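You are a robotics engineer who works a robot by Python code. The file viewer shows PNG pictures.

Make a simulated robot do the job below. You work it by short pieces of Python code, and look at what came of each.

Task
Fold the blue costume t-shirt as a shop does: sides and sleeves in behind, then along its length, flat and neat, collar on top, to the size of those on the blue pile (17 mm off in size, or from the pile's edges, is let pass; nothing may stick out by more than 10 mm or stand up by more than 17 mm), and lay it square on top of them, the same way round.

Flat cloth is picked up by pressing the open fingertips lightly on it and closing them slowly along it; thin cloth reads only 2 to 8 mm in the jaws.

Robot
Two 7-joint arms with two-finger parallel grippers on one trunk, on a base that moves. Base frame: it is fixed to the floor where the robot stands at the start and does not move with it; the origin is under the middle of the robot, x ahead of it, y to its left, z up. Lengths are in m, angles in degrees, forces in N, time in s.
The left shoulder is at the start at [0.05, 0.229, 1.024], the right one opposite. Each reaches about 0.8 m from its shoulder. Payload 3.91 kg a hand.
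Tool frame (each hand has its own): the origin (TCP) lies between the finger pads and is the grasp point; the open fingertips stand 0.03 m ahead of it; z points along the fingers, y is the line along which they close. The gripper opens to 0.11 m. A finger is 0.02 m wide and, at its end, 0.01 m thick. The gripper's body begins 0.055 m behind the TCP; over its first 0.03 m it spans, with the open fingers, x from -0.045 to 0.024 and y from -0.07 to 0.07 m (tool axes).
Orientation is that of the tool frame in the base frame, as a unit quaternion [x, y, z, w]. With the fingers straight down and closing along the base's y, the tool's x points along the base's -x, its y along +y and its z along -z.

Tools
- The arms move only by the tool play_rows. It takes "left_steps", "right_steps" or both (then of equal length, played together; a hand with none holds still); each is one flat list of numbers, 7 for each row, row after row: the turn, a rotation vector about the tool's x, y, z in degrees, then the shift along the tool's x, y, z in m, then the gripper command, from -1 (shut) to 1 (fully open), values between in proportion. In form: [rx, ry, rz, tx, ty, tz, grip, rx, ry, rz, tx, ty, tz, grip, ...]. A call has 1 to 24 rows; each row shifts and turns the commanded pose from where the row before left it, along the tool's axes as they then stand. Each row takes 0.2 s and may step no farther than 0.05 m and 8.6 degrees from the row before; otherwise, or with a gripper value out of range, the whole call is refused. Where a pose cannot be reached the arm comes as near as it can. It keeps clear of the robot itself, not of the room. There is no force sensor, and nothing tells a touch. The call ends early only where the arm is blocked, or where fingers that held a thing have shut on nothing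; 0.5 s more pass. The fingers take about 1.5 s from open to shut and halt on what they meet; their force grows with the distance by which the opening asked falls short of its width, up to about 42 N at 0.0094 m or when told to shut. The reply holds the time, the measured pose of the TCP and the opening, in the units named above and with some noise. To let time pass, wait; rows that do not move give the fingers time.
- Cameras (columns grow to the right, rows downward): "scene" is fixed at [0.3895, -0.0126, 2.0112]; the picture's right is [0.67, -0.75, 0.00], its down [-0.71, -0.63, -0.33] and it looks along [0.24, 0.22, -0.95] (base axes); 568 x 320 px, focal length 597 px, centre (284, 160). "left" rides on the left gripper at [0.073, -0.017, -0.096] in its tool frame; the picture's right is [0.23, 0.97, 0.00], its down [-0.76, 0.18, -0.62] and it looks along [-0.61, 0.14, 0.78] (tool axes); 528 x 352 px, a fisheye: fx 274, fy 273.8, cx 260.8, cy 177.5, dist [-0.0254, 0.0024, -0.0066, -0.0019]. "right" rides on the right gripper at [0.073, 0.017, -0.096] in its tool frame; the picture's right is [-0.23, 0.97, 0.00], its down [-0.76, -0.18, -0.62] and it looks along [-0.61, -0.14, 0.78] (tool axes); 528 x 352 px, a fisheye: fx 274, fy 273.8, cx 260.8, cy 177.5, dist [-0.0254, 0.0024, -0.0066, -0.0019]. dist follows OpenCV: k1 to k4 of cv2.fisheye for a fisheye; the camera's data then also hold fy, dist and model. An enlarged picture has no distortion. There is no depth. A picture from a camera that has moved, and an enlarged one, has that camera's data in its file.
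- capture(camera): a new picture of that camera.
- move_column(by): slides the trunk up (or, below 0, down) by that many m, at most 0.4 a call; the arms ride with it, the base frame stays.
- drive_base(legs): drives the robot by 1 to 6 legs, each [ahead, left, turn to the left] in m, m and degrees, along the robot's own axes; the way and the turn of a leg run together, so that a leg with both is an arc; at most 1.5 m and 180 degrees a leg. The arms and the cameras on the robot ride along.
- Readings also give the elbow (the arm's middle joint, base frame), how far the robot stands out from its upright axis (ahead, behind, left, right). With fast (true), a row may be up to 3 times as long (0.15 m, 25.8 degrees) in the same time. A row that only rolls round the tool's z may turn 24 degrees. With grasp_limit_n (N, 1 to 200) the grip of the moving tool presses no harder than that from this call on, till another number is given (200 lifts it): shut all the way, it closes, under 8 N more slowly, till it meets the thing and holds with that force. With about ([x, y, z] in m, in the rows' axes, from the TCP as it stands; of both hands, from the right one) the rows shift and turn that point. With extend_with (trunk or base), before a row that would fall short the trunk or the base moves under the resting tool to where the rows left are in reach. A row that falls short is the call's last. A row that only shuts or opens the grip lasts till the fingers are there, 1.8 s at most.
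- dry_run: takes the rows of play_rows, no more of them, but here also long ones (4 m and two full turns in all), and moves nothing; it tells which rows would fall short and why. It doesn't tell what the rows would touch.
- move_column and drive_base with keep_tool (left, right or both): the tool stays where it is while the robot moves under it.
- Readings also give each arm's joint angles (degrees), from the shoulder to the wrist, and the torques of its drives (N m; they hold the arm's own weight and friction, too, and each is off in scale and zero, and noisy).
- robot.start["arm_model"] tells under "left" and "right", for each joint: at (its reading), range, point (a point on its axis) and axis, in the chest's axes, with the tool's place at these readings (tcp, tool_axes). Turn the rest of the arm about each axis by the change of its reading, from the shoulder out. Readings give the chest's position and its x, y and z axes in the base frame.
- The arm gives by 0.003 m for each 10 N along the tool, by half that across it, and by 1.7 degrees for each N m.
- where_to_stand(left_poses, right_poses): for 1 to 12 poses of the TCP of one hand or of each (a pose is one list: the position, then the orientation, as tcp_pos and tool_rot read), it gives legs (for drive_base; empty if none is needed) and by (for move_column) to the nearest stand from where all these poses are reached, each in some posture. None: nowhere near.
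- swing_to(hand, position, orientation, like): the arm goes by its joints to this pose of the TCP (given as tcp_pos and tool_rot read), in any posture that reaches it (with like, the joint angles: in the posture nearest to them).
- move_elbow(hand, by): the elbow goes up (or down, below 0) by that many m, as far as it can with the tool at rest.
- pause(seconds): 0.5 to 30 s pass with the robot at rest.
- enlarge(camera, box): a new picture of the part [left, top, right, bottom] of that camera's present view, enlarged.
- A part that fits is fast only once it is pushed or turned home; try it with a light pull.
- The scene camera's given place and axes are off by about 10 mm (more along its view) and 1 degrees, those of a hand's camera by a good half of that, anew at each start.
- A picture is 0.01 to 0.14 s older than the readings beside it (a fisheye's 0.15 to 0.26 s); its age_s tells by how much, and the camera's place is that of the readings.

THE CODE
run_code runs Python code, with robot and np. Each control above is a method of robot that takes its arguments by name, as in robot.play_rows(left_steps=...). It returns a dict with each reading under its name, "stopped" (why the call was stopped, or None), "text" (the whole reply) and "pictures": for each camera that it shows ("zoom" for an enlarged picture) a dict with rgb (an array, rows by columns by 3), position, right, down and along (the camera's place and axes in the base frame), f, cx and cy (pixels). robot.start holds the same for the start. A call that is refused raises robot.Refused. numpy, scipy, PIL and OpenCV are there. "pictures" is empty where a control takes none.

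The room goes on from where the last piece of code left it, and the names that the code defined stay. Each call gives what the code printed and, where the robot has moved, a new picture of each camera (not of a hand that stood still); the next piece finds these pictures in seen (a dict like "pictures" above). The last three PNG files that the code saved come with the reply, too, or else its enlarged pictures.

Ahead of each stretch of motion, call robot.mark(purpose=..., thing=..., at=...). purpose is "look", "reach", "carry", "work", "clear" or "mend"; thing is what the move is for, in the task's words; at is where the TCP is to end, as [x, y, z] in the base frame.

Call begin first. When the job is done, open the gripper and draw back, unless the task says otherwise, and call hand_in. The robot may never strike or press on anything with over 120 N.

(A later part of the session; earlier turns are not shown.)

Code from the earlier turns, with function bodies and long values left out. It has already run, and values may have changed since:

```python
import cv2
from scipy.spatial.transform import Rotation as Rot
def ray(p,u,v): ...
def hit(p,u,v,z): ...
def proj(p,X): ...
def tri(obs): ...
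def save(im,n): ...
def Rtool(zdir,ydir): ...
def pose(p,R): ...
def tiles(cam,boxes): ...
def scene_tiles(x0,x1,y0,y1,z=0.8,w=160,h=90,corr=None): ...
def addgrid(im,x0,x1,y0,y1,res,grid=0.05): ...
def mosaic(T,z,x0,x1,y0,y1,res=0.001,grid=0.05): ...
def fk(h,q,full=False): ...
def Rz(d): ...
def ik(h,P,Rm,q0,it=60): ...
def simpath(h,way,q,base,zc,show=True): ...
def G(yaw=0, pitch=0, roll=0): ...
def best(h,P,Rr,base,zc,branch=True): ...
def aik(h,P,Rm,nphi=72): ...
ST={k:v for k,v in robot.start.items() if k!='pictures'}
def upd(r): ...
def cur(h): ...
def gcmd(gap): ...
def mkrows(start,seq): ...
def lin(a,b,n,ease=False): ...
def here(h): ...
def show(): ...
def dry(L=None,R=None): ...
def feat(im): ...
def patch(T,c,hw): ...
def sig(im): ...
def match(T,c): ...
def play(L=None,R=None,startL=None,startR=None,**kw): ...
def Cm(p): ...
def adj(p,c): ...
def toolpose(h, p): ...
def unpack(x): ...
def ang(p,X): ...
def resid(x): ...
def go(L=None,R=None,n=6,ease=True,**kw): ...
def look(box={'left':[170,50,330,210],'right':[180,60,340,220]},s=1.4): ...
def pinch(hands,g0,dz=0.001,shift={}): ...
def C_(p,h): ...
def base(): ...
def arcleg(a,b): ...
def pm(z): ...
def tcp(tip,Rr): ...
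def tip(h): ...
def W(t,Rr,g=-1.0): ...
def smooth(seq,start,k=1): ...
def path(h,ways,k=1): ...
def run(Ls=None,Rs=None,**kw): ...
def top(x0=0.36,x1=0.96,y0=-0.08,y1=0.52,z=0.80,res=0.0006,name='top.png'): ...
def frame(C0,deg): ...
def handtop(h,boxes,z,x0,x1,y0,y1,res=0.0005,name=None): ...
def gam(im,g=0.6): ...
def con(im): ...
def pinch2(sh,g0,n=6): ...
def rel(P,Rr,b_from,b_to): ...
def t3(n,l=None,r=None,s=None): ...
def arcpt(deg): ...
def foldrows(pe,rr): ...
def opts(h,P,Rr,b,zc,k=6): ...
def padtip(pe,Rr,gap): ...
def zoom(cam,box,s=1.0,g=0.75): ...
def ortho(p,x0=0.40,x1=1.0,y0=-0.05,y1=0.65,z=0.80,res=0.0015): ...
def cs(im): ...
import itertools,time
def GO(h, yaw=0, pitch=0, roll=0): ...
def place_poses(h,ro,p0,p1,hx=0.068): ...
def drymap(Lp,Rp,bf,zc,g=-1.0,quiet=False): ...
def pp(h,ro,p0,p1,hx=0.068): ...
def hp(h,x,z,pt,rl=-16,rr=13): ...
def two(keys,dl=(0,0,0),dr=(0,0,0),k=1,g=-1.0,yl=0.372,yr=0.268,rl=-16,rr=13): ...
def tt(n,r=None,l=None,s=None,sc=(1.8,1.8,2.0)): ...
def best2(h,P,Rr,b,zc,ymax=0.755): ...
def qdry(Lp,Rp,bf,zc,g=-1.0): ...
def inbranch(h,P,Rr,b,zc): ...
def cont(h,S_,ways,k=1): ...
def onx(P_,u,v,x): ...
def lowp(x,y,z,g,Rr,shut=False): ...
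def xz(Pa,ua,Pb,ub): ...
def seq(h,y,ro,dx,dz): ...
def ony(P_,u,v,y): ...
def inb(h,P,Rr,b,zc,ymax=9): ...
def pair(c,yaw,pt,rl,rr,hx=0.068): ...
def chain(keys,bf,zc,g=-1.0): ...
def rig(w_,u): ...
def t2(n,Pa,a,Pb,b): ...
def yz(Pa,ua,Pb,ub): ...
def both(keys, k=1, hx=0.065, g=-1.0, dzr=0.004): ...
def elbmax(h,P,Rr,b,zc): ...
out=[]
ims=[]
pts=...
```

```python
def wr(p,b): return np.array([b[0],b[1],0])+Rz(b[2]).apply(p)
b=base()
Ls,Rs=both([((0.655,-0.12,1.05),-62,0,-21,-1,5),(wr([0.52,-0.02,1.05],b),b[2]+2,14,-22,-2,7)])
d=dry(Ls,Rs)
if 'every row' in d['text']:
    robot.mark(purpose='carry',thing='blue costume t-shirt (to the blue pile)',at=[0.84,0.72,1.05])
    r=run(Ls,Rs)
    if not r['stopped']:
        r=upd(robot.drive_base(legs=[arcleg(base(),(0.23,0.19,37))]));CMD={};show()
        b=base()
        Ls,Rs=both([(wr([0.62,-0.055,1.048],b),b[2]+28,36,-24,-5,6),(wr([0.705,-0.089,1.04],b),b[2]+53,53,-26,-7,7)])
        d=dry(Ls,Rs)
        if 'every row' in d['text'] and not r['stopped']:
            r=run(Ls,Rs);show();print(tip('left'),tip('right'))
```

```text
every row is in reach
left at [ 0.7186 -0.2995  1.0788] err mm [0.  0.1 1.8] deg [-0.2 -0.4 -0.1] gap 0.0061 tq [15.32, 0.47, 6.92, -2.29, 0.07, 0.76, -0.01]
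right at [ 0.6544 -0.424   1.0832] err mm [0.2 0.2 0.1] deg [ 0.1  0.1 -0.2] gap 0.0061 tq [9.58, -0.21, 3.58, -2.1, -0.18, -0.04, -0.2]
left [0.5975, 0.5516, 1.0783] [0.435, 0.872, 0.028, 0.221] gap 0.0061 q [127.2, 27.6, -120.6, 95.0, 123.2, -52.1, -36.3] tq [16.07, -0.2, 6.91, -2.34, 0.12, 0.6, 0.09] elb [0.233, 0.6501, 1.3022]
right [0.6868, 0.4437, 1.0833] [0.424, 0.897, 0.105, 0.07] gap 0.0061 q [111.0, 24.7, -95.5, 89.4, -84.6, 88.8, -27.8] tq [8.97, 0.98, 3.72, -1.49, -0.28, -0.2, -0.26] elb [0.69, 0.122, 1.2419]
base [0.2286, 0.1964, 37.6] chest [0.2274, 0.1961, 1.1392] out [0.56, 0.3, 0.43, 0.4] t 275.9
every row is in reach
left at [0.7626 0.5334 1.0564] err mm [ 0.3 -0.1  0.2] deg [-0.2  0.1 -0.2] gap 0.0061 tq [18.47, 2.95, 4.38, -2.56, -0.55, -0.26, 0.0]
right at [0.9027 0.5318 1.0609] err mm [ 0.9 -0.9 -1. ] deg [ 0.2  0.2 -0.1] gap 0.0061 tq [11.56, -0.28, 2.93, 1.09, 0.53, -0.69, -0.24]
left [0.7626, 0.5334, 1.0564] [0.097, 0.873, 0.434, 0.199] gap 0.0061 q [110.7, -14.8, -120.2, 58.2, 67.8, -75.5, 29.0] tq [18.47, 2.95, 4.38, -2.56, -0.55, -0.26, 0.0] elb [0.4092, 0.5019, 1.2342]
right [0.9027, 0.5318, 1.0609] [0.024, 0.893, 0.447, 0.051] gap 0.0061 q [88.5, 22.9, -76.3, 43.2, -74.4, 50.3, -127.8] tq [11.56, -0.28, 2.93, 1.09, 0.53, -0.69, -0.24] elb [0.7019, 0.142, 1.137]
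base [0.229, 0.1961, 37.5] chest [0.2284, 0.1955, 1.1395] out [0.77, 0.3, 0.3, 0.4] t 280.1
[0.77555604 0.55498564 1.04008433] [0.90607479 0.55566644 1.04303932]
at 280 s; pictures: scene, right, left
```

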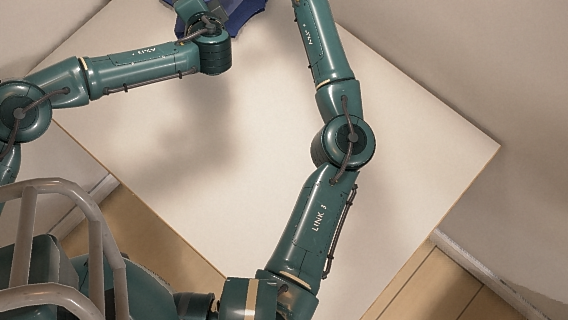

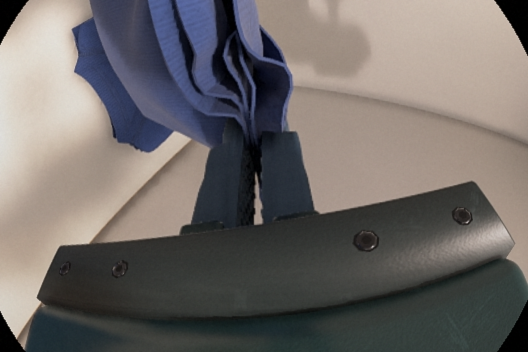

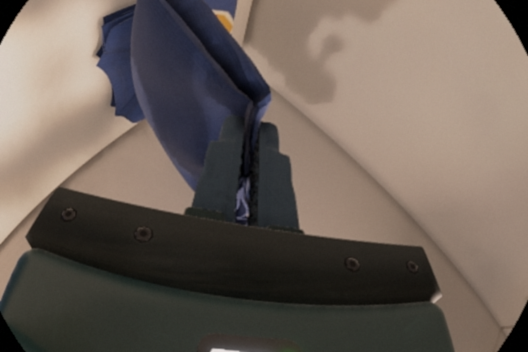

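```python
p3,i3=zoom('scene',[150,0,290,75],2.6,0.6);p2,i2=zoom('left',[80,0,330,200],1.8,0.6);p1,i1=zoom('right',[50,0,330,200],1.8,0.6)
PR,PL,PS=C_(p1,'right'),C_(p2,'left'),C_(p3,'scene');print(PL['position'],PR['position'])
tl,tr=tip('left'),tip('right')
for im,P_,k in ((i3,PS,2.6),(i2,PL,1.8)):
    for dy,col in ((0.0,(255,255,0)),(0.03,(255,0,0))):
        for z in np.arange(0.84,1.05,0.02):
            u,v=proj(P_,np.array([tl[0]-0.024,tl[1]+dy,z]))*k;cv2.circle(im,(int(u),int(v)),3,col,-1)
save(i3,'z3.png');save(i2,'z2.png');save(i1,'z1.png')
```

```text
[0.65327563 0.48082129 1.08305066] [0.830465   0.47445738 1.12249354]
at 285 s; pictures: z3.png, z2.png, z1.png
```

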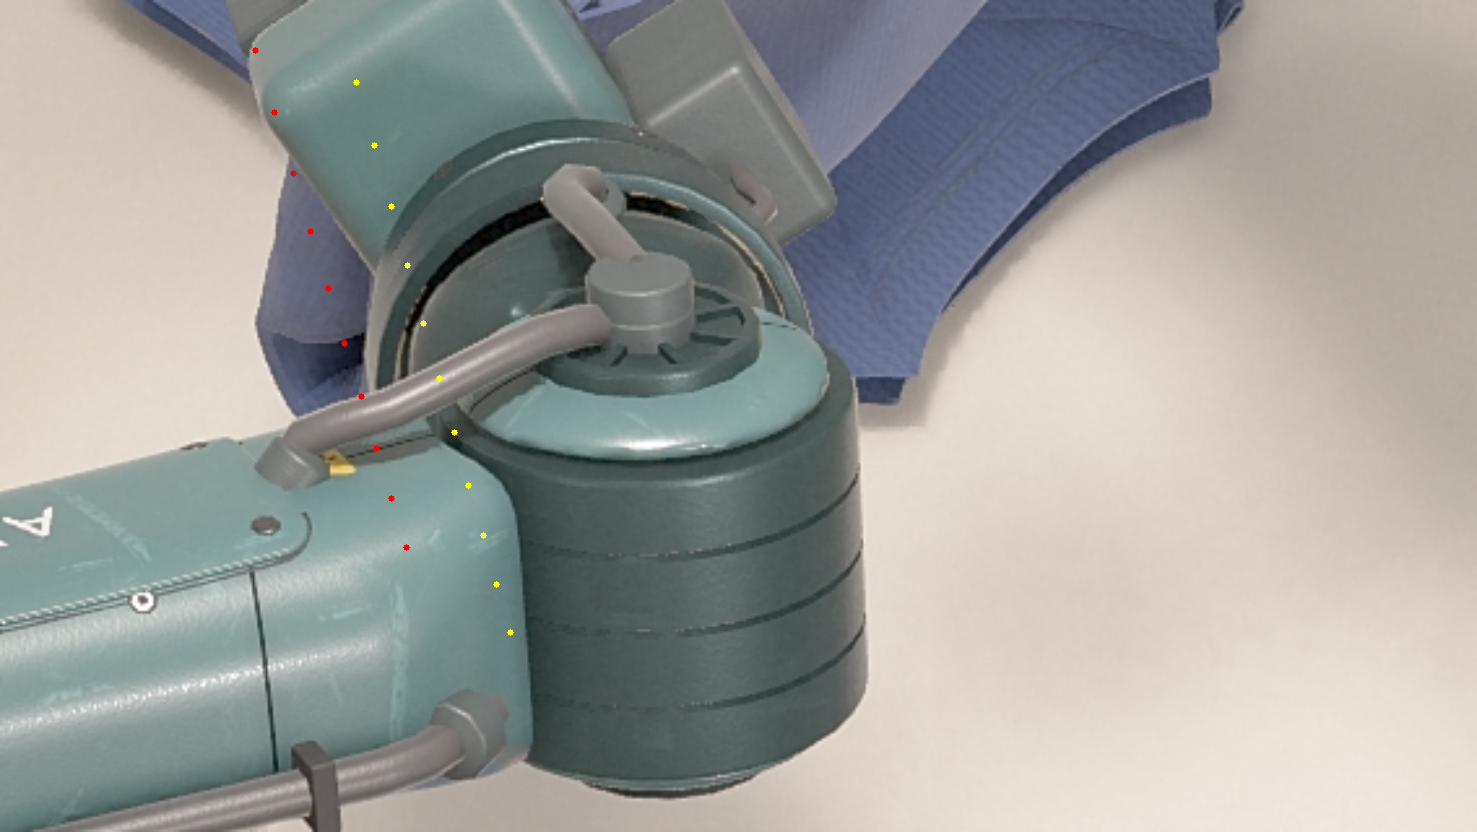

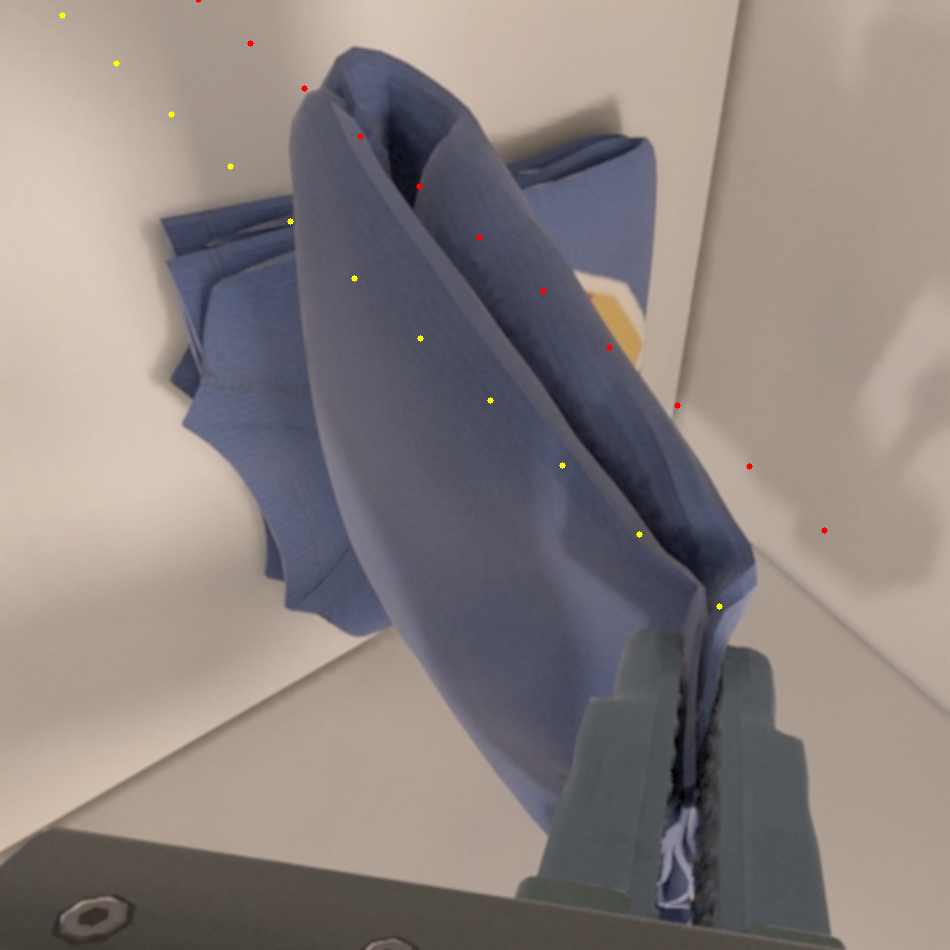

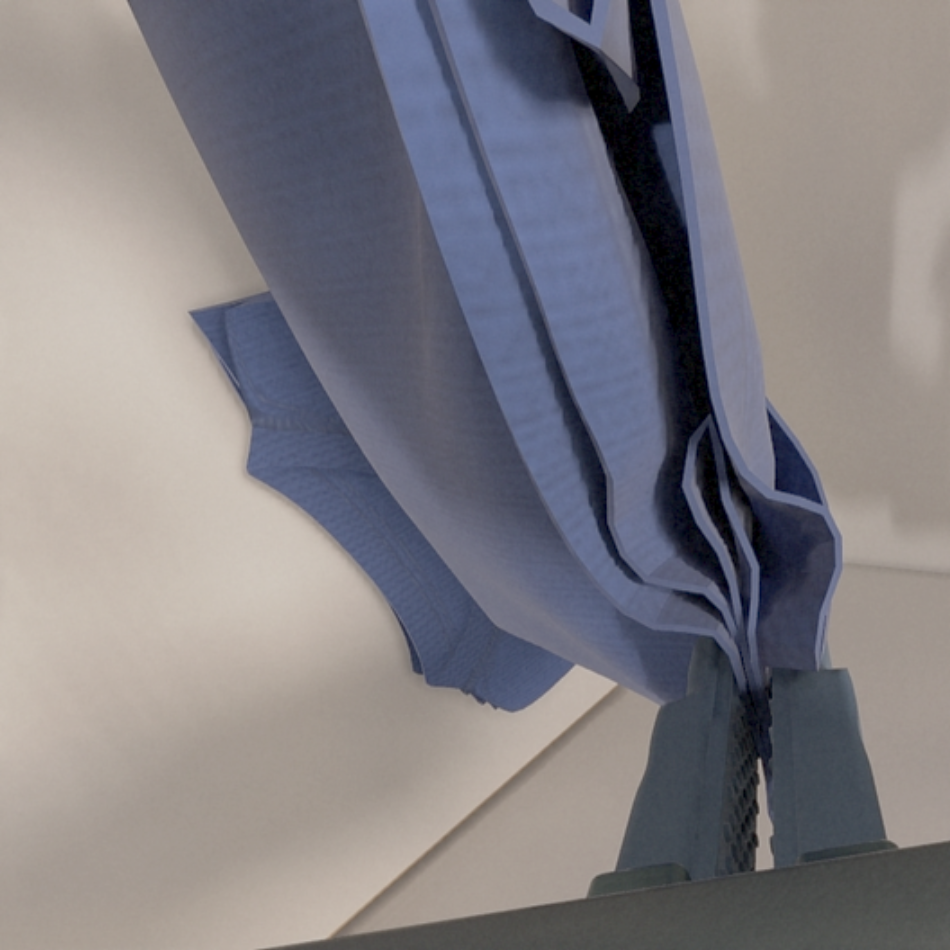

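```python
sc=(1.8,1.8,2.6)
tt('kink',None,(462,118),(258,325),sc)
tt('pile near tip',(248,470),(183,424),(920,375),sc);tt('pile far tip',(428,685),(286,607),(1218,70),sc)
tt('pile near tip L+S',None,(183,424),(920,375),sc);tt('pile near tip R+S',(248,470),None,(920,375),sc)
for n,uv,z in (('near tip',(183,424),0.826),('far tip',(286,607),0.826),('hem corner top shirt',(168,262),0.817),('shoulder corner',(212,288),0.828),('fold corner',(652,148),0.828),('fold bottom',(620,135),0.805),('bottom hem corner',(162,220),0.80),('fold mid',(648,310),0.826)):
    print(n,hit(PL,uv[0]/1.8,uv[1]/1.8,z).round(3))
for n,uv in (('bottom',(355,48)),('hem side',(310,92)),('kink',(462,118)),('top',(755,560))):
    print(n,[onx(PL,uv[0]/1.8,uv[1]/1.8,x) for x in (0.745,0.755,0.765)])
```

```text
kink [0.7466 0.6054 0.9102] [array([ 1.5, -1.2]), array([1.4, 0.3])]
pile near tip [0.861  0.543  0.8202] [array([-1.9, -0.1]), array([ 0.3, -1.2]), array([ 0.5, -2. ])]
pile far tip [0.9613 0.5457 0.821 ] [array([-3.2, -2.5]), array([ 0.9, -0.4]), array([ 3.5, -4.4])]
pile near tip L+S [0.8591 0.5415 0.8231] [array([-0.8, -0.3]), array([-0.3, -0.8])]
pile near tip R+S [0.862  0.5451 0.8146] [array([-0.1,  0.1]), array([-0.2, -0.1])]
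near tip [0.857 0.541 0.826]
far tip [0.955 0.544 0.826]
hem corner top shirt [0.815 0.561 0.817]
shoulder corner [0.819 0.567 0.828]
fold corner [0.816 0.756 0.828]
fold bottom [0.822 0.76  0.805]
bottom hem corner [0.815 0.57  0.8  ]
fold mid [0.888 0.767 0.826]
bottom [array([0.745 , 0.5977, 0.8827]), array([0.755 , 0.6104, 0.8608]), array([0.765 , 0.6232, 0.839 ])]
hem side [array([0.745 , 0.5783, 0.8949]), array([0.755 , 0.589 , 0.8744]), array([0.765 , 0.5996, 0.8539])]
kink [array([0.745 , 0.6022, 0.9137]), array([0.755 , 0.6154, 0.8953]), array([0.765 , 0.6286, 0.8768])]
top [array([0.745 , 0.5623, 1.0398]), array([0.755 , 0.5712, 1.0351]), array([0.765 , 0.5801, 1.0304])]
at 285 s; pictures: none, as the robot has not moved
```

```python
out=[]
for by,bh,rl in itertools.product((0.33,0.35,0.37,0.39,0.41),(24,27,30,33,37),(-26,-30)):
    bf=(0.283,by,bh);rr=rl+19
    pp_=((0.717,1.03,53),(0.712,1.0,53),(0.64,0.955,56),(0.585,0.843,56),(0.545,0.868,48))
    l=[elbmax('left',tcp([0.8395,y,z],G(90,pt,rl)),G(90,pt,rl),bf,1.14) for y,z,pt in pp_]
    r_=[elbmax('right',tcp([0.9695,y,z],G(90,pt,rr)),G(90,pt,rr),bf,1.14) for y,z,pt in pp_]
    if None in l or None in r_: continue
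    j=min(min(a[2] for a in l),min(a[2] for a in r_));ey=max(a[0] for a in l)
    if j>=20 and ey<=0.755: out.append((j,ey,by,bh,rl,[a[2] for a in l],[a[2] for a in r_]))
out.sort(key=lambda a:(-a[4],-a[0]))
for o in out[:16]: print(o)
def laykeys(rl,rr): return [((0.9045,y,z),90,pt,rl,rr,0.065) for y,z,pt in ((0.717,1.035,53),(0.712,1.0,53),(0.67,0.98,55),(0.625,0.94,56),(0.597,0.89,56),(0.585,0.843,56),(0.545,0.868,48))]
for o in out[:4]: print(o[2:5],chain(laykeys(o[4],o[4]+19),(0.283,o[2],o[3]),1.14)[:200])
```

```text
(31, 0.713, 0.37, 33, -26, [61, 61, 55, 31, 36], [31, 34, 55, 54, 63])
(30, 0.734, 0.39, 30, -26, [65, 65, 57, 34, 37], [30, 33, 54, 53, 62])
(29, 0.752, 0.41, 27, -26, [69, 68, 59, 35, 38], [29, 32, 52, 50, 59])
(27, 0.74, 0.41, 30, -26, [64, 64, 55, 27, 31], [39, 41, 58, 56, 64])
(25, 0.721, 0.39, 33, -26, [61, 60, 52, 25, 30], [40, 42, 59, 58, 66])
(23, 0.676, 0.33, 37, -26, [55, 55, 51, 28, 35], [23, 27, 53, 54, 63])
(23, 0.686, 0.35, 37, -26, [55, 55, 50, 23, 31], [35, 37, 58, 58, 66])
(40, 0.729, 0.37, 33, -30, [67, 67, 61, 40, 44], [40, 42, 61, 60, 68])
(39, 0.748, 0.39, 30, -30, [70, 70, 63, 43, 46], [39, 41, 59, 58, 67])
(36, 0.737, 0.39, 33, -30, [66, 66, 59, 36, 40], [47, 48, 64, 63, 71])
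(35, 0.703, 0.35, 37, -30, [61, 61, 56, 35, 40], [43, 44, 63, 63, 71])
(34, 0.693, 0.33, 37, -30, [61, 61, 57, 39, 44], [34, 37, 59, 59, 68])
(31, 0.72, 0.35, 33, -30, [67, 67, 62, 44, 48], [31, 34, 56, 57, 66])
(31, 0.712, 0.37, 37, -30, [61, 61, 55, 31, 37], [49, 51, 67, 65, 73])
(31, 0.745, 0.41, 33, -30, [66, 65, 57, 31, 35], [52, 54, 67, 65, 73])
(30, 0.74, 0.37, 30, -30, [71, 71, 65, 46, 49], [30, 33, 55, 55, 64])
(0.37, 33, -26) left hand would fall short: row 5, 6, 7 (row 5: joint 2 at its end (1 is at the shoulder); short by 0.021 m and 0.0 degrees; no clear posture reaches the last pose from here; it does with the base 0.0
(0.39, 30, -26) left hand would fall short: row 5, 6, 7 (row 5: joint 2 at its end (1 is at the shoulder); short by 0.009 m and 0.0 degrees; no clear posture reaches the last pose from here; it does with the base 0.0
(0.41, 27, -26) left hand would fall short: row 6, 7 (row 6: joint 2 at its end (1 is at the shoulder); short by 0.047 m and 0.0 degrees; no clear posture reaches the last pose from here; it does with the base 0.0 m 
(0.41, 30, -26) left hand would fall short: row 5, 6, 7 (row 5: joint 2 at its end (1 is at the shoulder); short by 0.039 m and 0.0 degrees; no clear posture reaches the last pose from here; it does with the base 0.0
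at 287 s; pictures: scene
```

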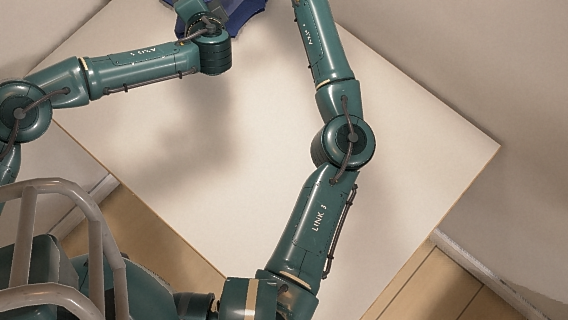

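```python
show()
print(base())
print(laykeys(-26,-7))
```

```text
left [0.7626, 0.5334, 1.0564] [0.097, 0.873, 0.434, 0.199] gap 0.0061 q [110.7, -14.8, -120.2, 58.2, 67.8, -75.5, 29.0] tq [18.47, 2.95, 4.38, -2.56, -0.55, -0.26, 0.0] elb [0.4092, 0.5019, 1.2342]
right [0.9027, 0.5318, 1.0609] [0.024, 0.893, 0.447, 0.051] gap 0.0061 q [88.5, 22.9, -76.3, 43.2, -74.4, 50.3, -127.8] tq [11.56, -0.28, 2.93, 1.09, 0.53, -0.69, -0.24] elb [0.7019, 0.142, 1.137]
base [0.229, 0.1961, 37.5] chest [0.2284, 0.1955, 1.1395] out [0.77, 0.3, 0.3, 0.4] t 280.1
[ 0.2284      0.1955     37.54029471]
[((0.9045, 0.717, 1.035), 90, 53, -26, -7, 0.065), ((0.9045, 0.712, 1.0), 90, 53, -26, -7, 0.065), ((0.9045, 0.67, 0.98), 90, 55, -26, -7, 0.065), ((0.9045, 0.625, 0.94), 90, 56, -26, -7, 0.065), ((0.9045, 0.597, 0.89), 90, 56, -26, -7, 0.065), ((0.9045, 0.585, 0.843), 90, 56, -26, -7, 0.065), ((0.9045, 0.545, 0.868), 90, 48, -26, -7, 0.065)]
at 287 s; pictures: none, as the robot has not moved
```

```python
def keysP(rl,rr,pe,ps=53):
    return [((0.9045,y,z),90,pt,rl,rr,0.065) for y,z,pt in ((0.717,1.035,ps),(0.712,1.0,ps),(0.67,0.98,(ps+pe)/2),(0.625,0.94,pe),(0.597,0.89,pe),(0.585,0.843,pe),(0.545,0.868,pe-6))]
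import itertools,time
t0=time.time();res=[]
for by,bh,zc in itertools.product((0.25,0.29,0.33,0.37),(15,21,27,33),(1.06,1.14,1.22)):
    b=(0.283,by,bh)
    for pe in (56,):
        ml={}
        for rl in (-20,-26,-32,-38):
            ml[rl]=min(inb('left',*pair(*k)[0],b,zc,0.755)[0] for k in keysP(rl,0,pe))
        mr={}
        for rr in (-1,-7,-13,-19):
            mr[rr]=min(inb('right',*pair(*k)[1],b,zc)[0] for k in keysP(0,rr,pe))
        res.append((b,zc,pe,ml,mr))
        if max(ml.values())>0 and max(mr.values())>0: print(b,zc,pe,ml,mr)
print(time.time()-t0)
```

```text
(0.283, 0.33, 33) 1.06 56 {-20: -7, -26: -1, -32: 4, -38: 9} {-1: -99, -7: -99, -13: -99, -19: 28}
(0.283, 0.33, 33) 1.14 56 {-20: -50, -26: -3, -32: 3, -38: 7} {-1: -99, -7: -99, -13: -50, -19: 33}
(0.283, 0.33, 33) 1.22 56 {-20: -99, -26: -99, -32: -3, -38: 4} {-1: -99, -7: -99, -13: -50, -19: 22}
(0.283, 0.37, 27) 1.06 56 {-20: -4, -26: 2, -32: 6, -38: 10} {-1: -99, -7: -99, -13: -99, -19: 27}
(0.283, 0.37, 27) 1.14 56 {-20: -7, -26: 0, -32: 5, -38: 9} {-1: -99, -7: -99, -13: -50, -19: 30}
(0.283, 0.37, 27) 1.22 56 {-20: -99, -26: -50, -32: 0, -38: 6} {-1: -99, -7: -99, -13: -50, -19: 12}
(0.283, 0.37, 33) 1.06 56 {-20: -16, -26: -8, -32: -2, -38: 3} {-1: -99, -7: -50, -13: 36, -19: 42}
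(0.283, 0.37, 33) 1.14 56 {-20: -99, -26: -11, -32: -4, -38: 1} {-1: -99, -7: 18, -13: 30, -19: 44}
1.4571309089660645
at 287 s; pictures: none, as the robot has not moved
```

```python
t0=time.time();res=[]
for by,bh,zc in itertools.product((0.31,0.33,0.35,0.37,0.39,0.41),(21,24,27,30,33,36),(1.08,1.14)):
    b=(0.287,by,bh)
    for ps,pe in ((53,56),(58,56),(58,50),(53,50),(58,45)):
        ml={rl:min(inb('left',*pair(*k)[0],b,zc,0.755)[0] for k in keysP(rl,0,pe,ps)) for rl in (-26,-30,-34)}
        mr={rr:min(inb('right',*pair(*k)[1],b,zc)[0] for k in keysP(0,rr,pe,ps)) for rr in (-7,-11,-15)}
        for rl in ml:
            for rr in mr:
                if ml[rl]>=2 and mr[rr]>=5: res.append((abs(rl+26)+abs(rr+7),b,zc,ps,pe,rl,rr,ml[rl],mr[rr]))
res.sort(key=lambda r:(r[0],-r[7]))
for r in res[:50]: print(r)
print(len(res),time.time()-t0)
```

```text
(0, (0.287, 0.39, 27), 1.14, 58, 45, -26, -7, 3, 26)
(0, (0.287, 0.41, 24), 1.14, 58, 45, -26, -7, 3, 24)
(4, (0.287, 0.41, 21), 1.14, 58, 45, -26, -11, 8, 24)
(4, (0.287, 0.39, 24), 1.14, 58, 45, -26, -11, 7, 25)
(4, (0.287, 0.37, 27), 1.14, 58, 45, -26, -11, 6, 26)
(4, (0.287, 0.39, 27), 1.14, 58, 45, -30, -7, 6, 26)
(4, (0.287, 0.41, 24), 1.14, 58, 45, -30, -7, 6, 24)
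(4, (0.287, 0.35, 30), 1.14, 58, 45, -26, -11, 5, 27)
(4, (0.287, 0.35, 33), 1.08, 58, 45, -30, -7, 5, 24)
(4, (0.287, 0.37, 30), 1.14, 58, 45, -30, -7, 5, 27)
(4, (0.287, 0.41, 21), 1.14, 58, 50, -26, -11, 5, 24)
(4, (0.287, 0.41, 24), 1.08, 58, 45, -26, -11, 5, 32)
(4, (0.287, 0.39, 24), 1.14, 58, 50, -26, -11, 4, 25)
(4, (0.287, 0.39, 27), 1.08, 58, 45, -26, -11, 4, 33)
(4, (0.287, 0.41, 24), 1.14, 58, 50, -30, -7, 4, 19)
(4, (0.287, 0.33, 33), 1.14, 58, 45, -26, -11, 3, 27)
(4, (0.287, 0.33, 36), 1.08, 58, 45, -30, -7, 3, 24)
(4, (0.287, 0.35, 33), 1.14, 58, 45, -30, -7, 3, 28)
(4, (0.287, 0.37, 27), 1.14, 58, 50, -26, -11, 3, 26)
(4, (0.287, 0.37, 30), 1.08, 58, 45, -26, -11, 3, 34)
(4, (0.287, 0.39, 27), 1.14, 58, 50, -30, -7, 3, 22)
(4, (0.287, 0.39, 27), 1.14, 58, 45, -26, -11, 3, 35)
(4, (0.287, 0.41, 24), 1.14, 58, 45, -26, -11, 3, 33)
(4, (0.287, 0.41, 27), 1.08, 58, 45, -30, -7, 3, 32)
(4, (0.287, 0.33, 36), 1.14, 58, 45, -30, -7, 2, 28)
(4, (0.287, 0.35, 30), 1.14, 58, 50, -26, -11, 2, 27)
(4, (0.287, 0.35, 33), 1.08, 58, 50, -30, -7, 2, 24)
(4, (0.287, 0.37, 30), 1.14, 58, 50, -30, -7, 2, 25)
(4, (0.287, 0.39, 30), 1.08, 58, 45, -30, -7, 2, 33)
(4, (0.287, 0.41, 21), 1.14, 58, 56, -26, -11, 2, 15)
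(4, (0.287, 0.41, 24), 1.08, 58, 50, -26, -11, 2, 32)
(4, (0.287, 0.41, 24), 1.08, 53, 50, -26, -11, 2, 25)
(4, (0.287, 0.41, 27), 1.14, 58, 45, -30, -7, 2, 28)
(8, (0.287, 0.39, 21), 1.14, 58, 45, -26, -15, 11, 22)
(8, (0.287, 0.37, 24), 1.14, 58, 45, -26, -15, 10, 24)
(8, (0.287, 0.39, 24), 1.14, 58, 45, -30, -11, 10, 25)
(8, (0.287, 0.41, 21), 1.14, 58, 45, -30, -11, 10, 24)
(8, (0.287, 0.35, 27), 1.14, 58, 45, -26, -15, 9, 25)
(8, (0.287, 0.37, 27), 1.14, 58, 45, -30, -11, 9, 26)
(8, (0.287, 0.39, 21), 1.14, 58, 50, -26, -15, 9, 22)
(8, (0.287, 0.41, 21), 1.08, 58, 45, -26, -15, 9, 27)
(8, (0.287, 0.41, 24), 1.14, 58, 45, -34, -7, 9, 24)
(8, (0.287, 0.33, 30), 1.14, 58, 45, -26, -15, 8, 25)
(8, (0.287, 0.35, 30), 1.14, 58, 45, -30, -11, 8, 27)
(8, (0.287, 0.37, 24), 1.14, 58, 50, -26, -15, 8, 24)
(8, (0.287, 0.39, 24), 1.08, 58, 45, -26, -15, 8, 29)
(8, (0.287, 0.39, 27), 1.14, 58, 45, -34, -7, 8, 26)
(8, (0.287, 0.41, 21), 1.14, 58, 50, -30, -11, 8, 24)
(8, (0.287, 0.41, 21), 1.14, 58, 45, -26, -15, 8, 29)
(8, (0.287, 0.35, 27), 1.14, 58, 50, -26, -15, 7, 25)
509 10.359575986862183
at 287 s; pictures: none, as the robot has not moved
```

```python
for b in ((0.285,0.40,22),(0.285,0.39,24),(0.285,0.41,21),(0.285,0.38,26)):
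  for rl,rr,ps,pe in ((-27,-11,56,52),(-29,-12,56,54),(-30,-13,55,56)):
    K=keysP(rl,rr,pe,ps)
    t=chain(K,b,1.14)
    print(b,rl,rr,ps,pe,[inb('left',*pair(*k)[0],b,1.14,0.755)[0] for k in K],[inb('right',*pair(*k)[1],b,1.14)[0] for k in K],[elbmax('left',*pair(*k)[0],b,1.14)[0] for k in K])
    print('    ',t[:260])
```

```text
(0.285, 0.4, 22) -27 -11 56 52 [25, 24, 21, 16, 12, 8, 5] [-50, -50, 34, 35, 29, 21, 32] [0.766, 0.762, 0.733, 0.698, 0.665, 0.642, 0.627]
     every row is in reach
(0.285, 0.4, 22) -29 -12 56 54 [26, 25, 21, 16, 12, 9, 5] [-50, 24, 35, 35, 29, 20, 32] [0.772, 0.768, 0.738, 0.701, 0.668, 0.644, 0.629]
     every row is in reach
(0.285, 0.4, 22) -30 -13 55 56 [27, 26, 22, 16, 12, 9, 5] [-50, 25, 37, 36, 28, 19, 31] [0.777, 0.773, 0.741, 0.7, 0.667, 0.643, 0.627]
     every row is in reach
(0.285, 0.39, 24) -27 -11 56 52 [25, 24, 20, 16, 11, 7, 4] [-50, 24, 36, 37, 31, 23, 34] [0.756, 0.752, 0.725, 0.69, 0.658, 0.633, 0.62]
     every row is in reach
(0.285, 0.39, 24) -29 -12 56 54 [26, 25, 21, 16, 11, 8, 4] [24, 27, 38, 38, 31, 23, 34] [0.763, 0.759, 0.73, 0.693, 0.66, 0.636, 0.622]
     every row is in reach
(0.285, 0.39, 24) -30 -13 55 56 [27, 26, 21, 15, 11, 8, 4] [26, 28, 39, 38, 31, 21, 34] [0.767, 0.763, 0.733, 0.693, 0.66, 0.635, 0.62]
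     every row is in reach
(0.285, 0.41, 21) -27 -11 56 52 [25, 24, 20, 15, 12, 8, 5] [-50, -50, 33, 34, 28, 20, 31] [0.772, 0.768, 0.739, 0.702, 0.669, 0.646, 0.63]
     every row is in reach
(0.285, 0.41, 21) -29 -12 56 54 [26, 25, 20, 16, 12, 9, 5] [-50, 25, 35, 34, 28, 19, 30] [0.778, 0.774, 0.743, 0.705, 0.672, 0.648, 0.632]
     every row is in reach
(0.285, 0.41, 21) -30 -13 55 56 [27, 26, 21, 15, 12, 8, 5] [24, 26, 36, 35, 27, 18, 30] [0.783, 0.779, 0.746, 0.704, 0.671, 0.646, 0.63]
     every row is in reach
(0.285, 0.38, 26) -27 -11 56 52 [24, 24, 20, 15, 9, 6, 3] [24, 27, 38, 39, 34, 26, 36] [0.746, 0.742, 0.716, 0.681, 0.649, 0.625, 0.612]
     every row is in reach
(0.285, 0.38, 26) -29 -12 56 54 [25, 25, 20, 15, 10, 6, 3] [27, 29, 40, 40, 33, 25, 36] [0.753, 0.749, 0.721, 0.685, 0.652, 0.628, 0.614]
     every row is in reach
(0.285, 0.38, 26) -30 -13 55 56 [27, 26, 21, 15, 10, 6, 3] [28, 30, 41, 40, 33, 24, 36] [0.757, 0.754, 0.724, 0.684, 0.652, 0.626, 0.613]
     every row is in reach
at 287 s; pictures: scene
```

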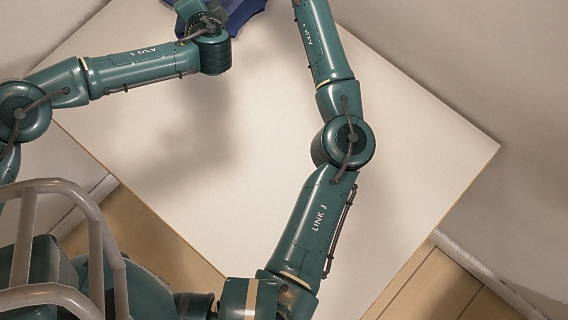

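```python
BF=(0.285,0.385,25.0);b0=base()
c,Rr=rel((0.9045,0.705,1.043),G(90,56,0),BF,b0);yw=90+b0[2]-BF[2]
print(c.round(4),yw)
CMD={}
Ls,Rs=both([(c,yw,56,-28,-11,9)],k=1,hx=0.066)
d=dry(Ls,Rs)
if 'every row' in d['text']:
    robot.mark(purpose='carry',thing='blue costume t-shirt',at=[0.9045,0.68,1.06])
    run(Ls,Rs);show()
    for h in('left','right'):
        print(h,'elbow after drive',rel(ST[h+'_elbow'] if h+'_elbow' in ST else [0,0,0],Rot.identity(),b0,BF)[0].round(3),'tip',rel(tip(h),Rot.identity(),b0,BF)[0].round(4))
print([k for k in ST])
```

```text
[0.7636 0.6424 1.043 ] 102.54029471369324
every row is in reach
left at [0.6908 0.6033 1.058 ] err mm [ 0.6 -0.3  0.2] deg [-0.  -0.3 -0. ] gap 0.0061 tq [17.65, 1.88, 5.33, -2.65, -0.5, -0.6, -0.03]
right at [0.8271 0.6311 1.0639] err mm [-0.7 -0.5  0.4] deg [-0.1 -0.1  0.2] gap 0.0061 tq [12.25, 0.89, 1.79, 1.49, 0.7, -0.52, -0.21]
left [0.6908, 0.6033, 1.058] [0.018, 0.864, 0.476, 0.165] gap 0.0061 q [113.4, -1.9, -120.9, 75.6, 62.6, -84.9, 39.9] tq [17.65, 1.88, 5.33, -2.65, -0.5, -0.6, -0.03] elb [0.3731, 0.561, 1.252]
right [0.8271, 0.6311, 1.0639] [-0.053, 0.879, 0.473, 0.033] gap 0.0061 q [88.6, 6.1, -73.4, 30.3, -72.6, 48.8, -137.0] tq [12.25, 0.89, 1.79, 1.49, 0.7, -0.52, -0.21] elb [0.6622, 0.2221, 1.1369]
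base [0.229, 0.1961, 37.5] chest [0.2284, 0.1954, 1.1389] out [0.77, 0.3, 0.3, 0.31] t 289.0
left elbow after drive [0.506 0.71  1.252] tip [0.8391 0.7046 1.0432]
right elbow after drive [0.714 0.317 1.137] tip [0.9697 0.7046 1.0474]
['stopped', 'text', 'clock', 'left_tcp_pos', 'left_tool_rot', 'left_finger_gap', 'left_joint angles', 'left_joint torques', 'left_elbow', 'right_tcp_pos', 'right_tool_rot', 'right_finger_gap', 'right_joint angles', 'right_joint torques', 'right_elbow', 'trunk travel left (down, up)', 'robot x, y, heading', 'stands out', 'chest position', 'chest axes', 'arm_model', "left joints allow a turn about the tool's z of", "right joints allow a turn about the tool's z of"]
at 289 s; pictures: scene, right, left
```

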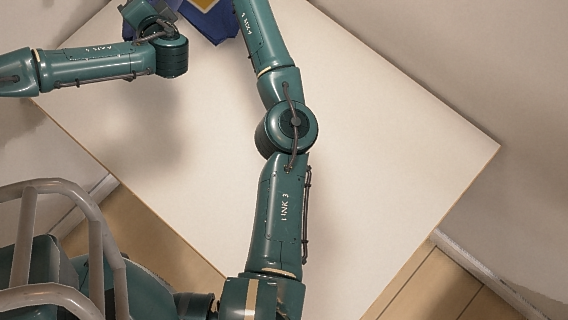

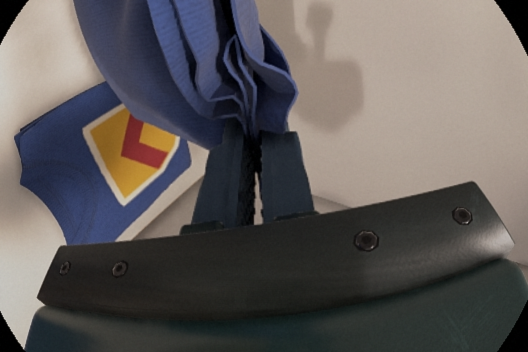

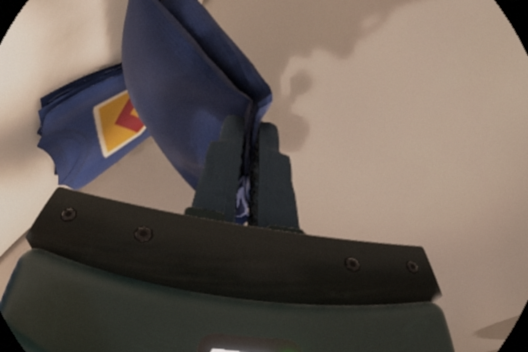

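```python
robot.mark(purpose='carry',thing='blue costume t-shirt',at=[0.9045,0.68,1.06])
leg=arcleg(base(),BF);print(leg)
upd(robot.drive_base(legs=[leg]));CMD={};show()
print(tip('left').round(4),tip('right').round(4))
pl,il=zoom('left',[0,0,330,220],1.6);pr,ir=zoom('right',[0,0,330,220],1.6)
save(il,'l.png');save(ir,'r.png')
```

```text
[0.14708328116699532, 0.13294664022827718, -12.536803738370729]
left [0.8235, 0.6778, 1.0572] [0.112, 0.856, 0.455, 0.216] gap 0.0061 q [113.3, -1.9, -120.9, 75.5, 62.6, -84.9, 40.0] tq [18.28, 2.33, 5.15, -2.37, -0.56, -0.49, -0.06] elb [0.505, 0.7049, 1.2519]
right [0.9627, 0.6755, 1.0636] [0.042, 0.88, 0.466, 0.085] gap 0.0061 q [88.6, 6.1, -73.5, 30.4, -72.6, 48.8, -137.0] tq [11.86, 0.0, 2.29, 1.14, 0.65, -0.61, -0.17] elb [0.713, 0.3118, 1.1371]
base [0.2841, 0.3756, 24.9] chest [0.2838, 0.3798, 1.1389] out [0.77, 0.3, 0.3, 0.31] t 291.7
[0.8377 0.6997 1.0424] [0.9684 0.6999 1.0471]
at 292 s; pictures: scene, right, left, l.png, r.png
```

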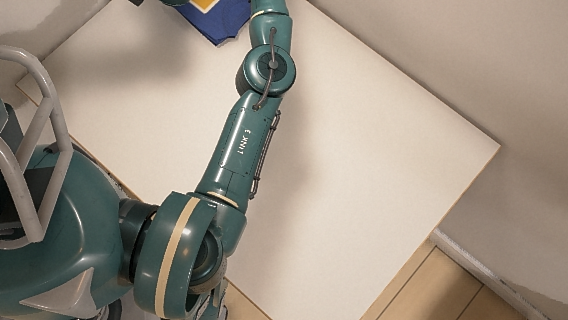

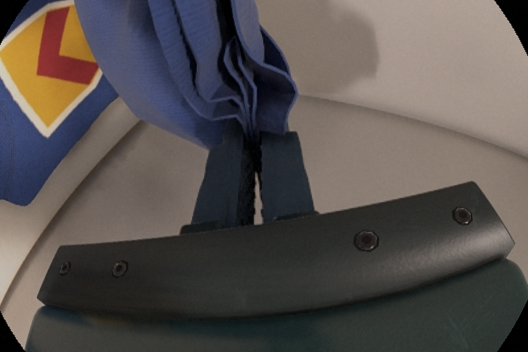

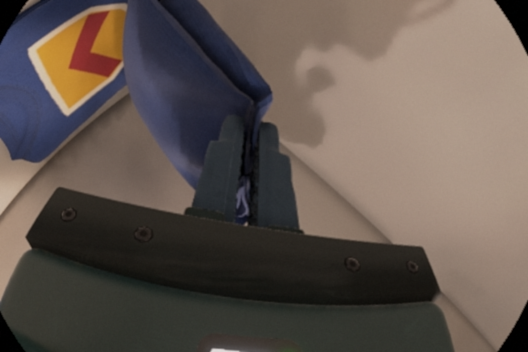

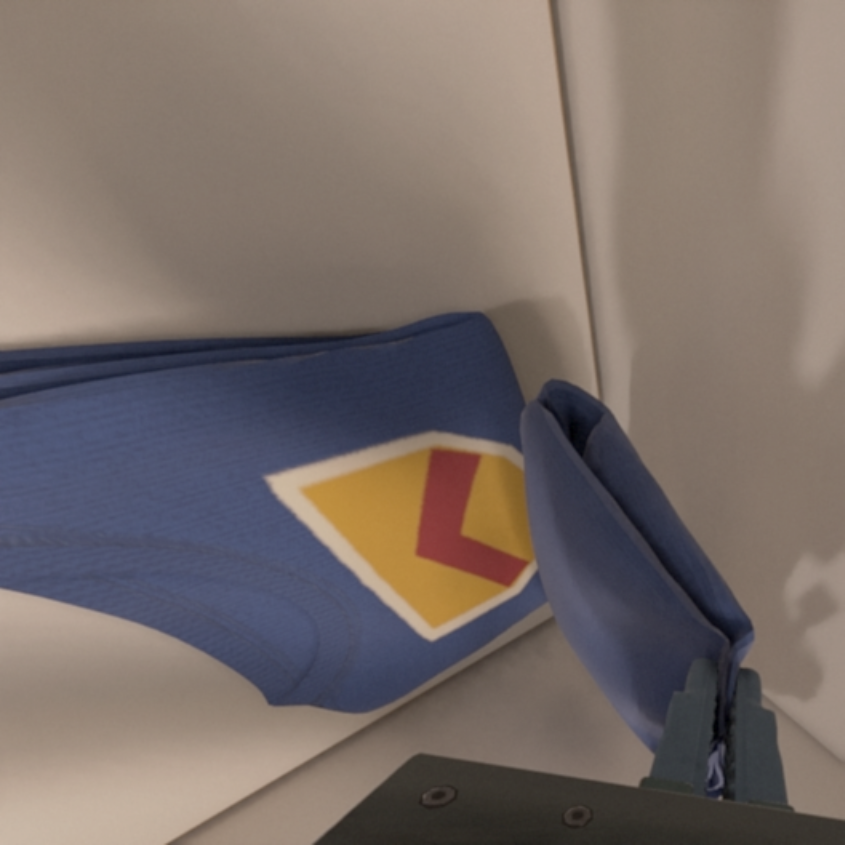

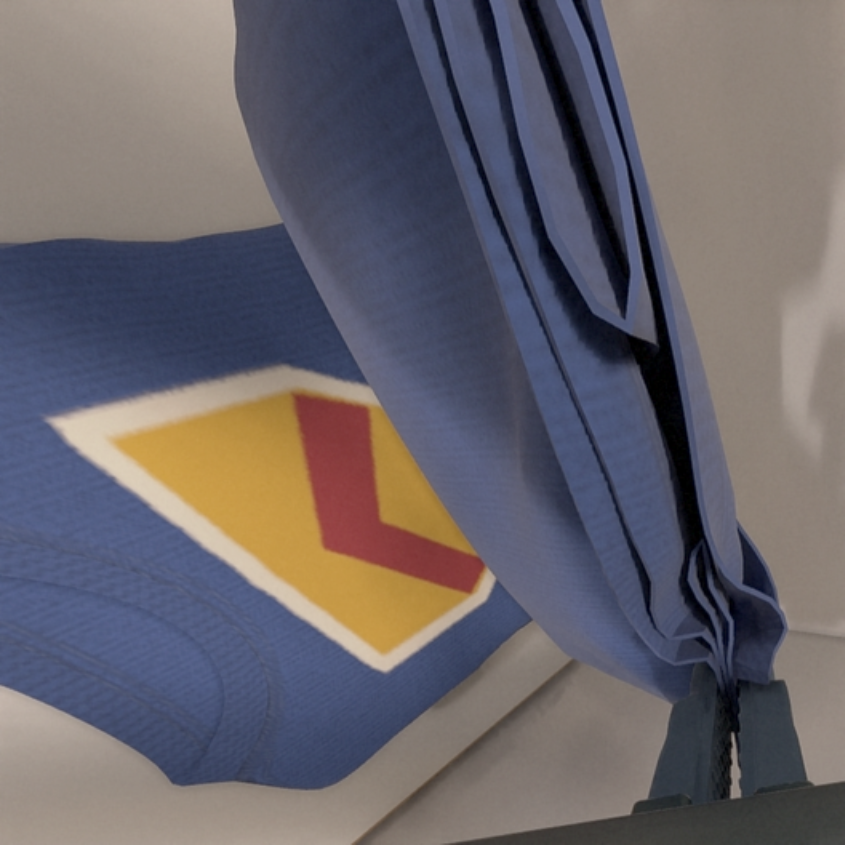

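```python
print(pl['rgb'].shape)
PL=C_(pl,'left');PR=C_(pr,'right');PS=None
sc=(1.6,1.6,2)
tt('emblem near top',(47,417),(264,476),None,sc)
tt('emblem far top',(386,673),(433,641),None,sc)
tt('emblem near low',(289,365),(437,431),None,sc)
tt('far collar tip',(175,785),(271,705),None,sc)
tt('far shoulder',(325,789),(362,712),None,sc)
for n,(u,v) in {'near fold corner top':(487,318),'fold edge':(520,400),'near edge a':(400,338),'near edge b':(200,372),'near edge c':(0,403),'near edge low':(0,352),'far edge':(550,603),'far edge2':(450,662)}.items():
    print(n,[hit(PL,u/1.6,v/1.6,z).round(4) for z in (0.80,0.815,0.826)])
TL=handtop('left',[[0,0,200,200],[100,0,300,200],[0,100,200,300]],0.826,0.78,1.04,0.50,0.82,0.0004,'tl.png')
TR=handtop('right',[[0,0,200,200],[100,0,300,200],[0,100,200,300]],0.826,0.78,1.04,0.50,0.82,0.0004,'tr.png')
```

```text
(528, 528, 3)
emblem near top [0.8503 0.6326 0.8252] [array([-0.1, -0. ]), array([0., 0.])]
emblem far top [0.9697 0.636  0.8263] [array([ 0.2, -0.2]), array([-0.2,  0.1])]
emblem near low [0.8497 0.7089 0.8287] [array([-0.4,  0.1]), array([0.3, 0. ])]
far collar tip [0.9646 0.541  0.8167] [array([ 1.2, -0.8]), array([-0.8,  0.5])]
far shoulder [1.0059 0.5653 0.8175] [array([-0.3,  0.1]), array([ 0.2, -0.1])]
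near fold corner top [array([0.8247, 0.7698, 0.8   ]), array([0.8187, 0.7622, 0.815 ]), array([0.8142, 0.7566, 0.826 ])]
fold edge [array([0.8618, 0.7749, 0.8   ]), array([0.8537, 0.767 , 0.815 ]), array([0.8478, 0.7612, 0.826 ])]
near edge a [array([0.8268, 0.7221, 0.8   ]), array([0.8207, 0.717 , 0.815 ]), array([0.8161, 0.7133, 0.826 ])]
near edge b [array([0.8272, 0.6432, 0.8   ]), array([0.821 , 0.6423, 0.815 ]), array([0.8165, 0.6417, 0.826 ])]
near edge c [array([0.8268, 0.5898, 0.8   ]), array([0.8206, 0.5918, 0.815 ]), array([0.8161, 0.5933, 0.826 ])]
near edge low [array([0.8158, 0.6023, 0.8   ]), array([0.8102, 0.6036, 0.815 ]), array([0.8061, 0.6046, 0.826 ])]
far edge [array([1.0232, 0.7431, 0.8   ]), array([1.0065, 0.7369, 0.815 ]), array([0.9942, 0.7323, 0.826 ])]
far edge2 [array([1.0257, 0.6354, 0.8   ]), array([1.0088, 0.635 , 0.815 ]), array([0.9964, 0.6347, 0.826 ])]
at 292 s; pictures: tl.png, tr.png
```

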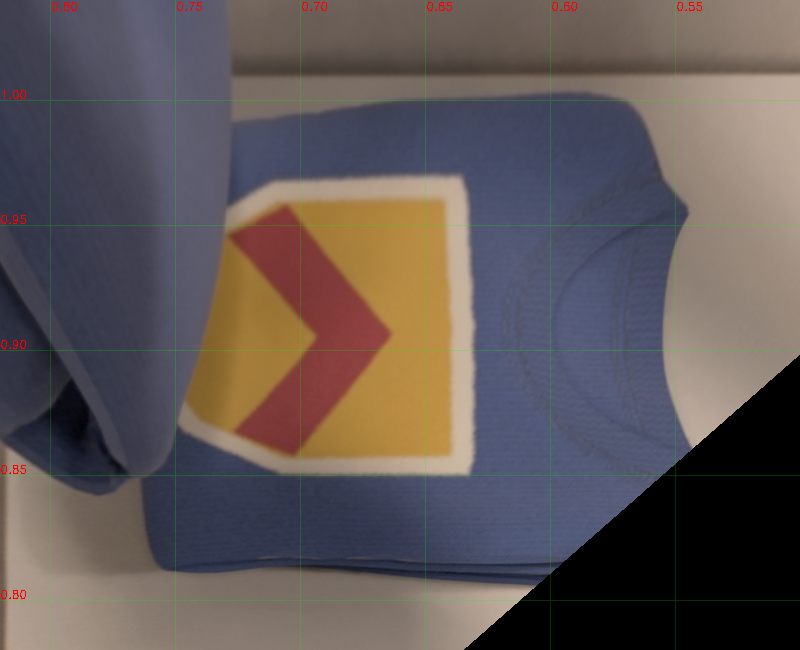

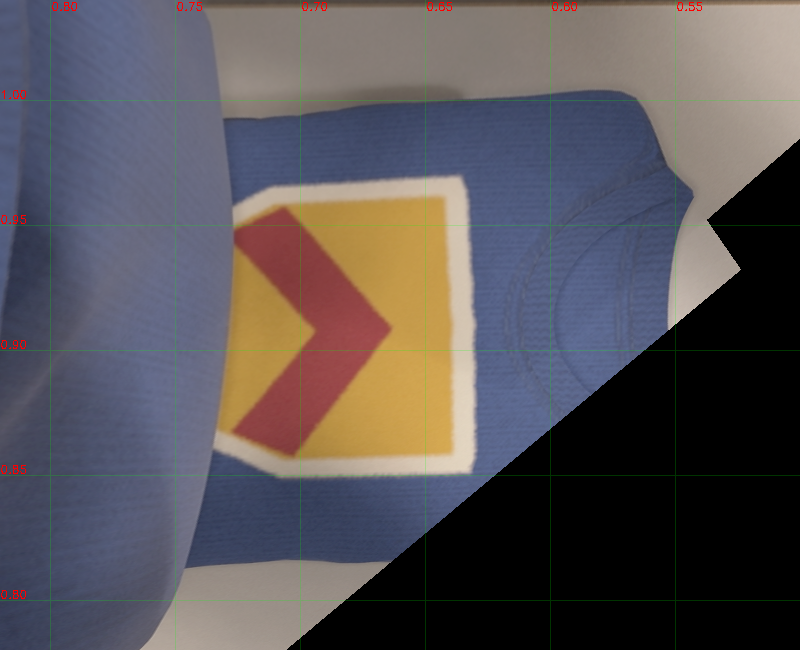

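```python
for n,(u,v) in {'fold tip':(553,381),'fold inner side':(523,410),'fold outer side':(606,405),'shoulder':(752,635),'mid':(640,550)}.items():
    print(n,[onx(PL,u/1.6,v/1.6,x) for x in (0.808,0.814,0.82,0.826)])
for n,(u,v) in {'lower silhouette':(527,500),'s2':(545,590),'s3':(600,690)}.items():
    print(n,[onx(PL,u/1.6,v/1.6,x) for x in (0.85,0.9,0.95,1.0)])
for n,(u,v) in {'lower silhouette':(238,0),'s2':(235,80),'s3':(285,225),'s4':(400,430),'s5':(520,610)}.items():
    print(n,[onx(PR,u/1.6,v/1.6,x) for x in (0.815,0.85,0.9,0.95,1.0)])
print(PL['position'],PR['position'])
```

```text
fold tip [array([0.808 , 0.7432, 0.8939]), array([0.814 , 0.7504, 0.8823]), array([0.82  , 0.7577, 0.8708]), array([0.826 , 0.7649, 0.8592])]
fold inner side [array([0.808 , 0.7189, 0.9062]), array([0.814 , 0.7246, 0.8954]), array([0.82  , 0.7303, 0.8846]), array([0.826 , 0.736 , 0.8738])]
fold outer side [array([0.808 , 0.7523, 0.9176]), array([0.814 , 0.7601, 0.9075]), array([0.82  , 0.7679, 0.8974]), array([0.826 , 0.7757, 0.8873])]
shoulder [array([0.808 , 0.7054, 1.0448]), array([0.814 , 0.7103, 1.0426]), array([0.82  , 0.7152, 1.0405]), array([0.826 , 0.72  , 1.0384])]
mid [array([0.808 , 0.7024, 0.992 ]), array([0.814 , 0.7071, 0.9866]), array([0.82  , 0.7117, 0.9811]), array([0.826 , 0.7164, 0.9757])]
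lower silhouette [array([0.85  , 0.7129, 0.8945]), array([0.9   , 0.7438, 0.8278]), array([0.95  , 0.7747, 0.7611]), array([1.    , 0.8056, 0.6944])]
s2 [array([0.85  , 0.682 , 0.9477]), array([0.9   , 0.7017, 0.9003]), array([0.95  , 0.7214, 0.8528]), array([1.    , 0.7411, 0.8053])]
s3 [array([0.85  , 0.6645, 1.0046]), array([0.9   , 0.6779, 0.9778]), array([0.95  , 0.6913, 0.9509]), array([1.    , 0.7046, 0.924 ])]
lower silhouette [array([0.815 , 0.7146, 0.9472]), array([0.85  , 0.6671, 1.0335]), array([0.9   , 0.5993, 1.1569]), array([0.95  , 0.5315, 1.2802]), array([1.    , 0.4637, 1.4036])]
s2 [array([0.815 , 0.7168, 0.9205]), array([0.85  , 0.6682, 1.0203]), array([0.9   , 0.5988, 1.1628]), array([0.95  , 0.5294, 1.3053]), array([1.    , 0.46  , 1.4478])]
s3 [array([0.815 , 0.7435, 0.8329]), array([0.85  , 0.6815, 0.9767]), array([0.9   , 0.5929, 1.1821]), array([0.95  , 0.5044, 1.3874]), array([1.    , 0.4159, 1.5928])]
s4 [array([ 0.815 ,  1.7816, -1.8648]), array([ 0.85  ,  1.1978, -0.365 ]), array([0.9   , 0.3638, 1.7774]), array([ 0.95  , -0.4701,  3.9199]), array([ 1.    , -1.3041,  6.0624])]
s5 [array([0.815 , 0.5438, 1.3281]), array([0.85  , 0.5822, 1.223 ]), array([0.9   , 0.637 , 1.0728]), array([0.95  , 0.6918, 0.9226]), array([1.    , 0.7466, 0.7725])]
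[0.71192706 0.62757852 1.07878275] [0.88463267 0.62015803 1.11895615]
at 292 s; pictures: none, as the robot has not moved
```

```python
K=[((0.903,0.706,1.022),90.5,56,-28,-11,2),((0.9035,0.703,0.998),91,56,-28,-11,2),((0.9045,0.672,0.978),91,56,-28,-11,3),((0.9055,0.640,0.950),91,56,-28,-11,3)]
Ls,Rs=both(K,k=1,hx=0.066)
d=dry(Ls,Rs)
if 'every row' in d['text']:
    robot.mark(purpose='carry',thing='blue costume t-shirt',at=[0.9075,0.56,0.86])
    run(Ls,Rs);show()
    pl,il=zoom('left',[60,0,330,200],1.6);pr,ir=zoom('right',[0,0,330,220],1.6)
    save(il,'l.png');save(ir,'r.png')
```

```text
every row is in reach
left at [0.8263 0.6152 0.9648] err mm [ 0.5 -1.4 -0. ] deg [0.1 0.2 0. ] gap 0.0061 tq [17.92, 1.21, 5.18, -1.63, -0.47, -0.74, 0.03]
right at [0.9665 0.6158 0.97  ] err mm [ 0.3 -0.8 -0.5] deg [ 0.   0.3 -0.2] gap 0.0061 tq [11.42, 0.64, 3.43, 0.96, 0.75, -0.52, -0.29]
left [0.8263, 0.6152, 0.9648] [0.107, 0.857, 0.458, 0.208] gap 0.0061 q [100.1, -12.4, -121.3, 66.9, 56.8, -88.9, 46.4] tq [17.92, 1.21, 5.18, -1.63, -0.47, -0.74, 0.03] elb [0.536, 0.6581, 1.1808]
right [0.9665, 0.6158, 0.97] [0.04, 0.879, 0.468, 0.079] gap 0.0061 q [77.1, 19.1, -73.1, 46.3, -72.7, 42.6, -140.0] tq [11.42, 0.64, 3.43, 0.96, 0.75, -0.52, -0.29] elb [0.727, 0.2419, 1.0781]
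base [0.2842, 0.376, 24.9] chest [0.2839, 0.38, 1.1387] out [0.74, 0.3, 0.3, 0.38] t 295.3
at 296 s; pictures: scene, right, left, l.png, r.png
```

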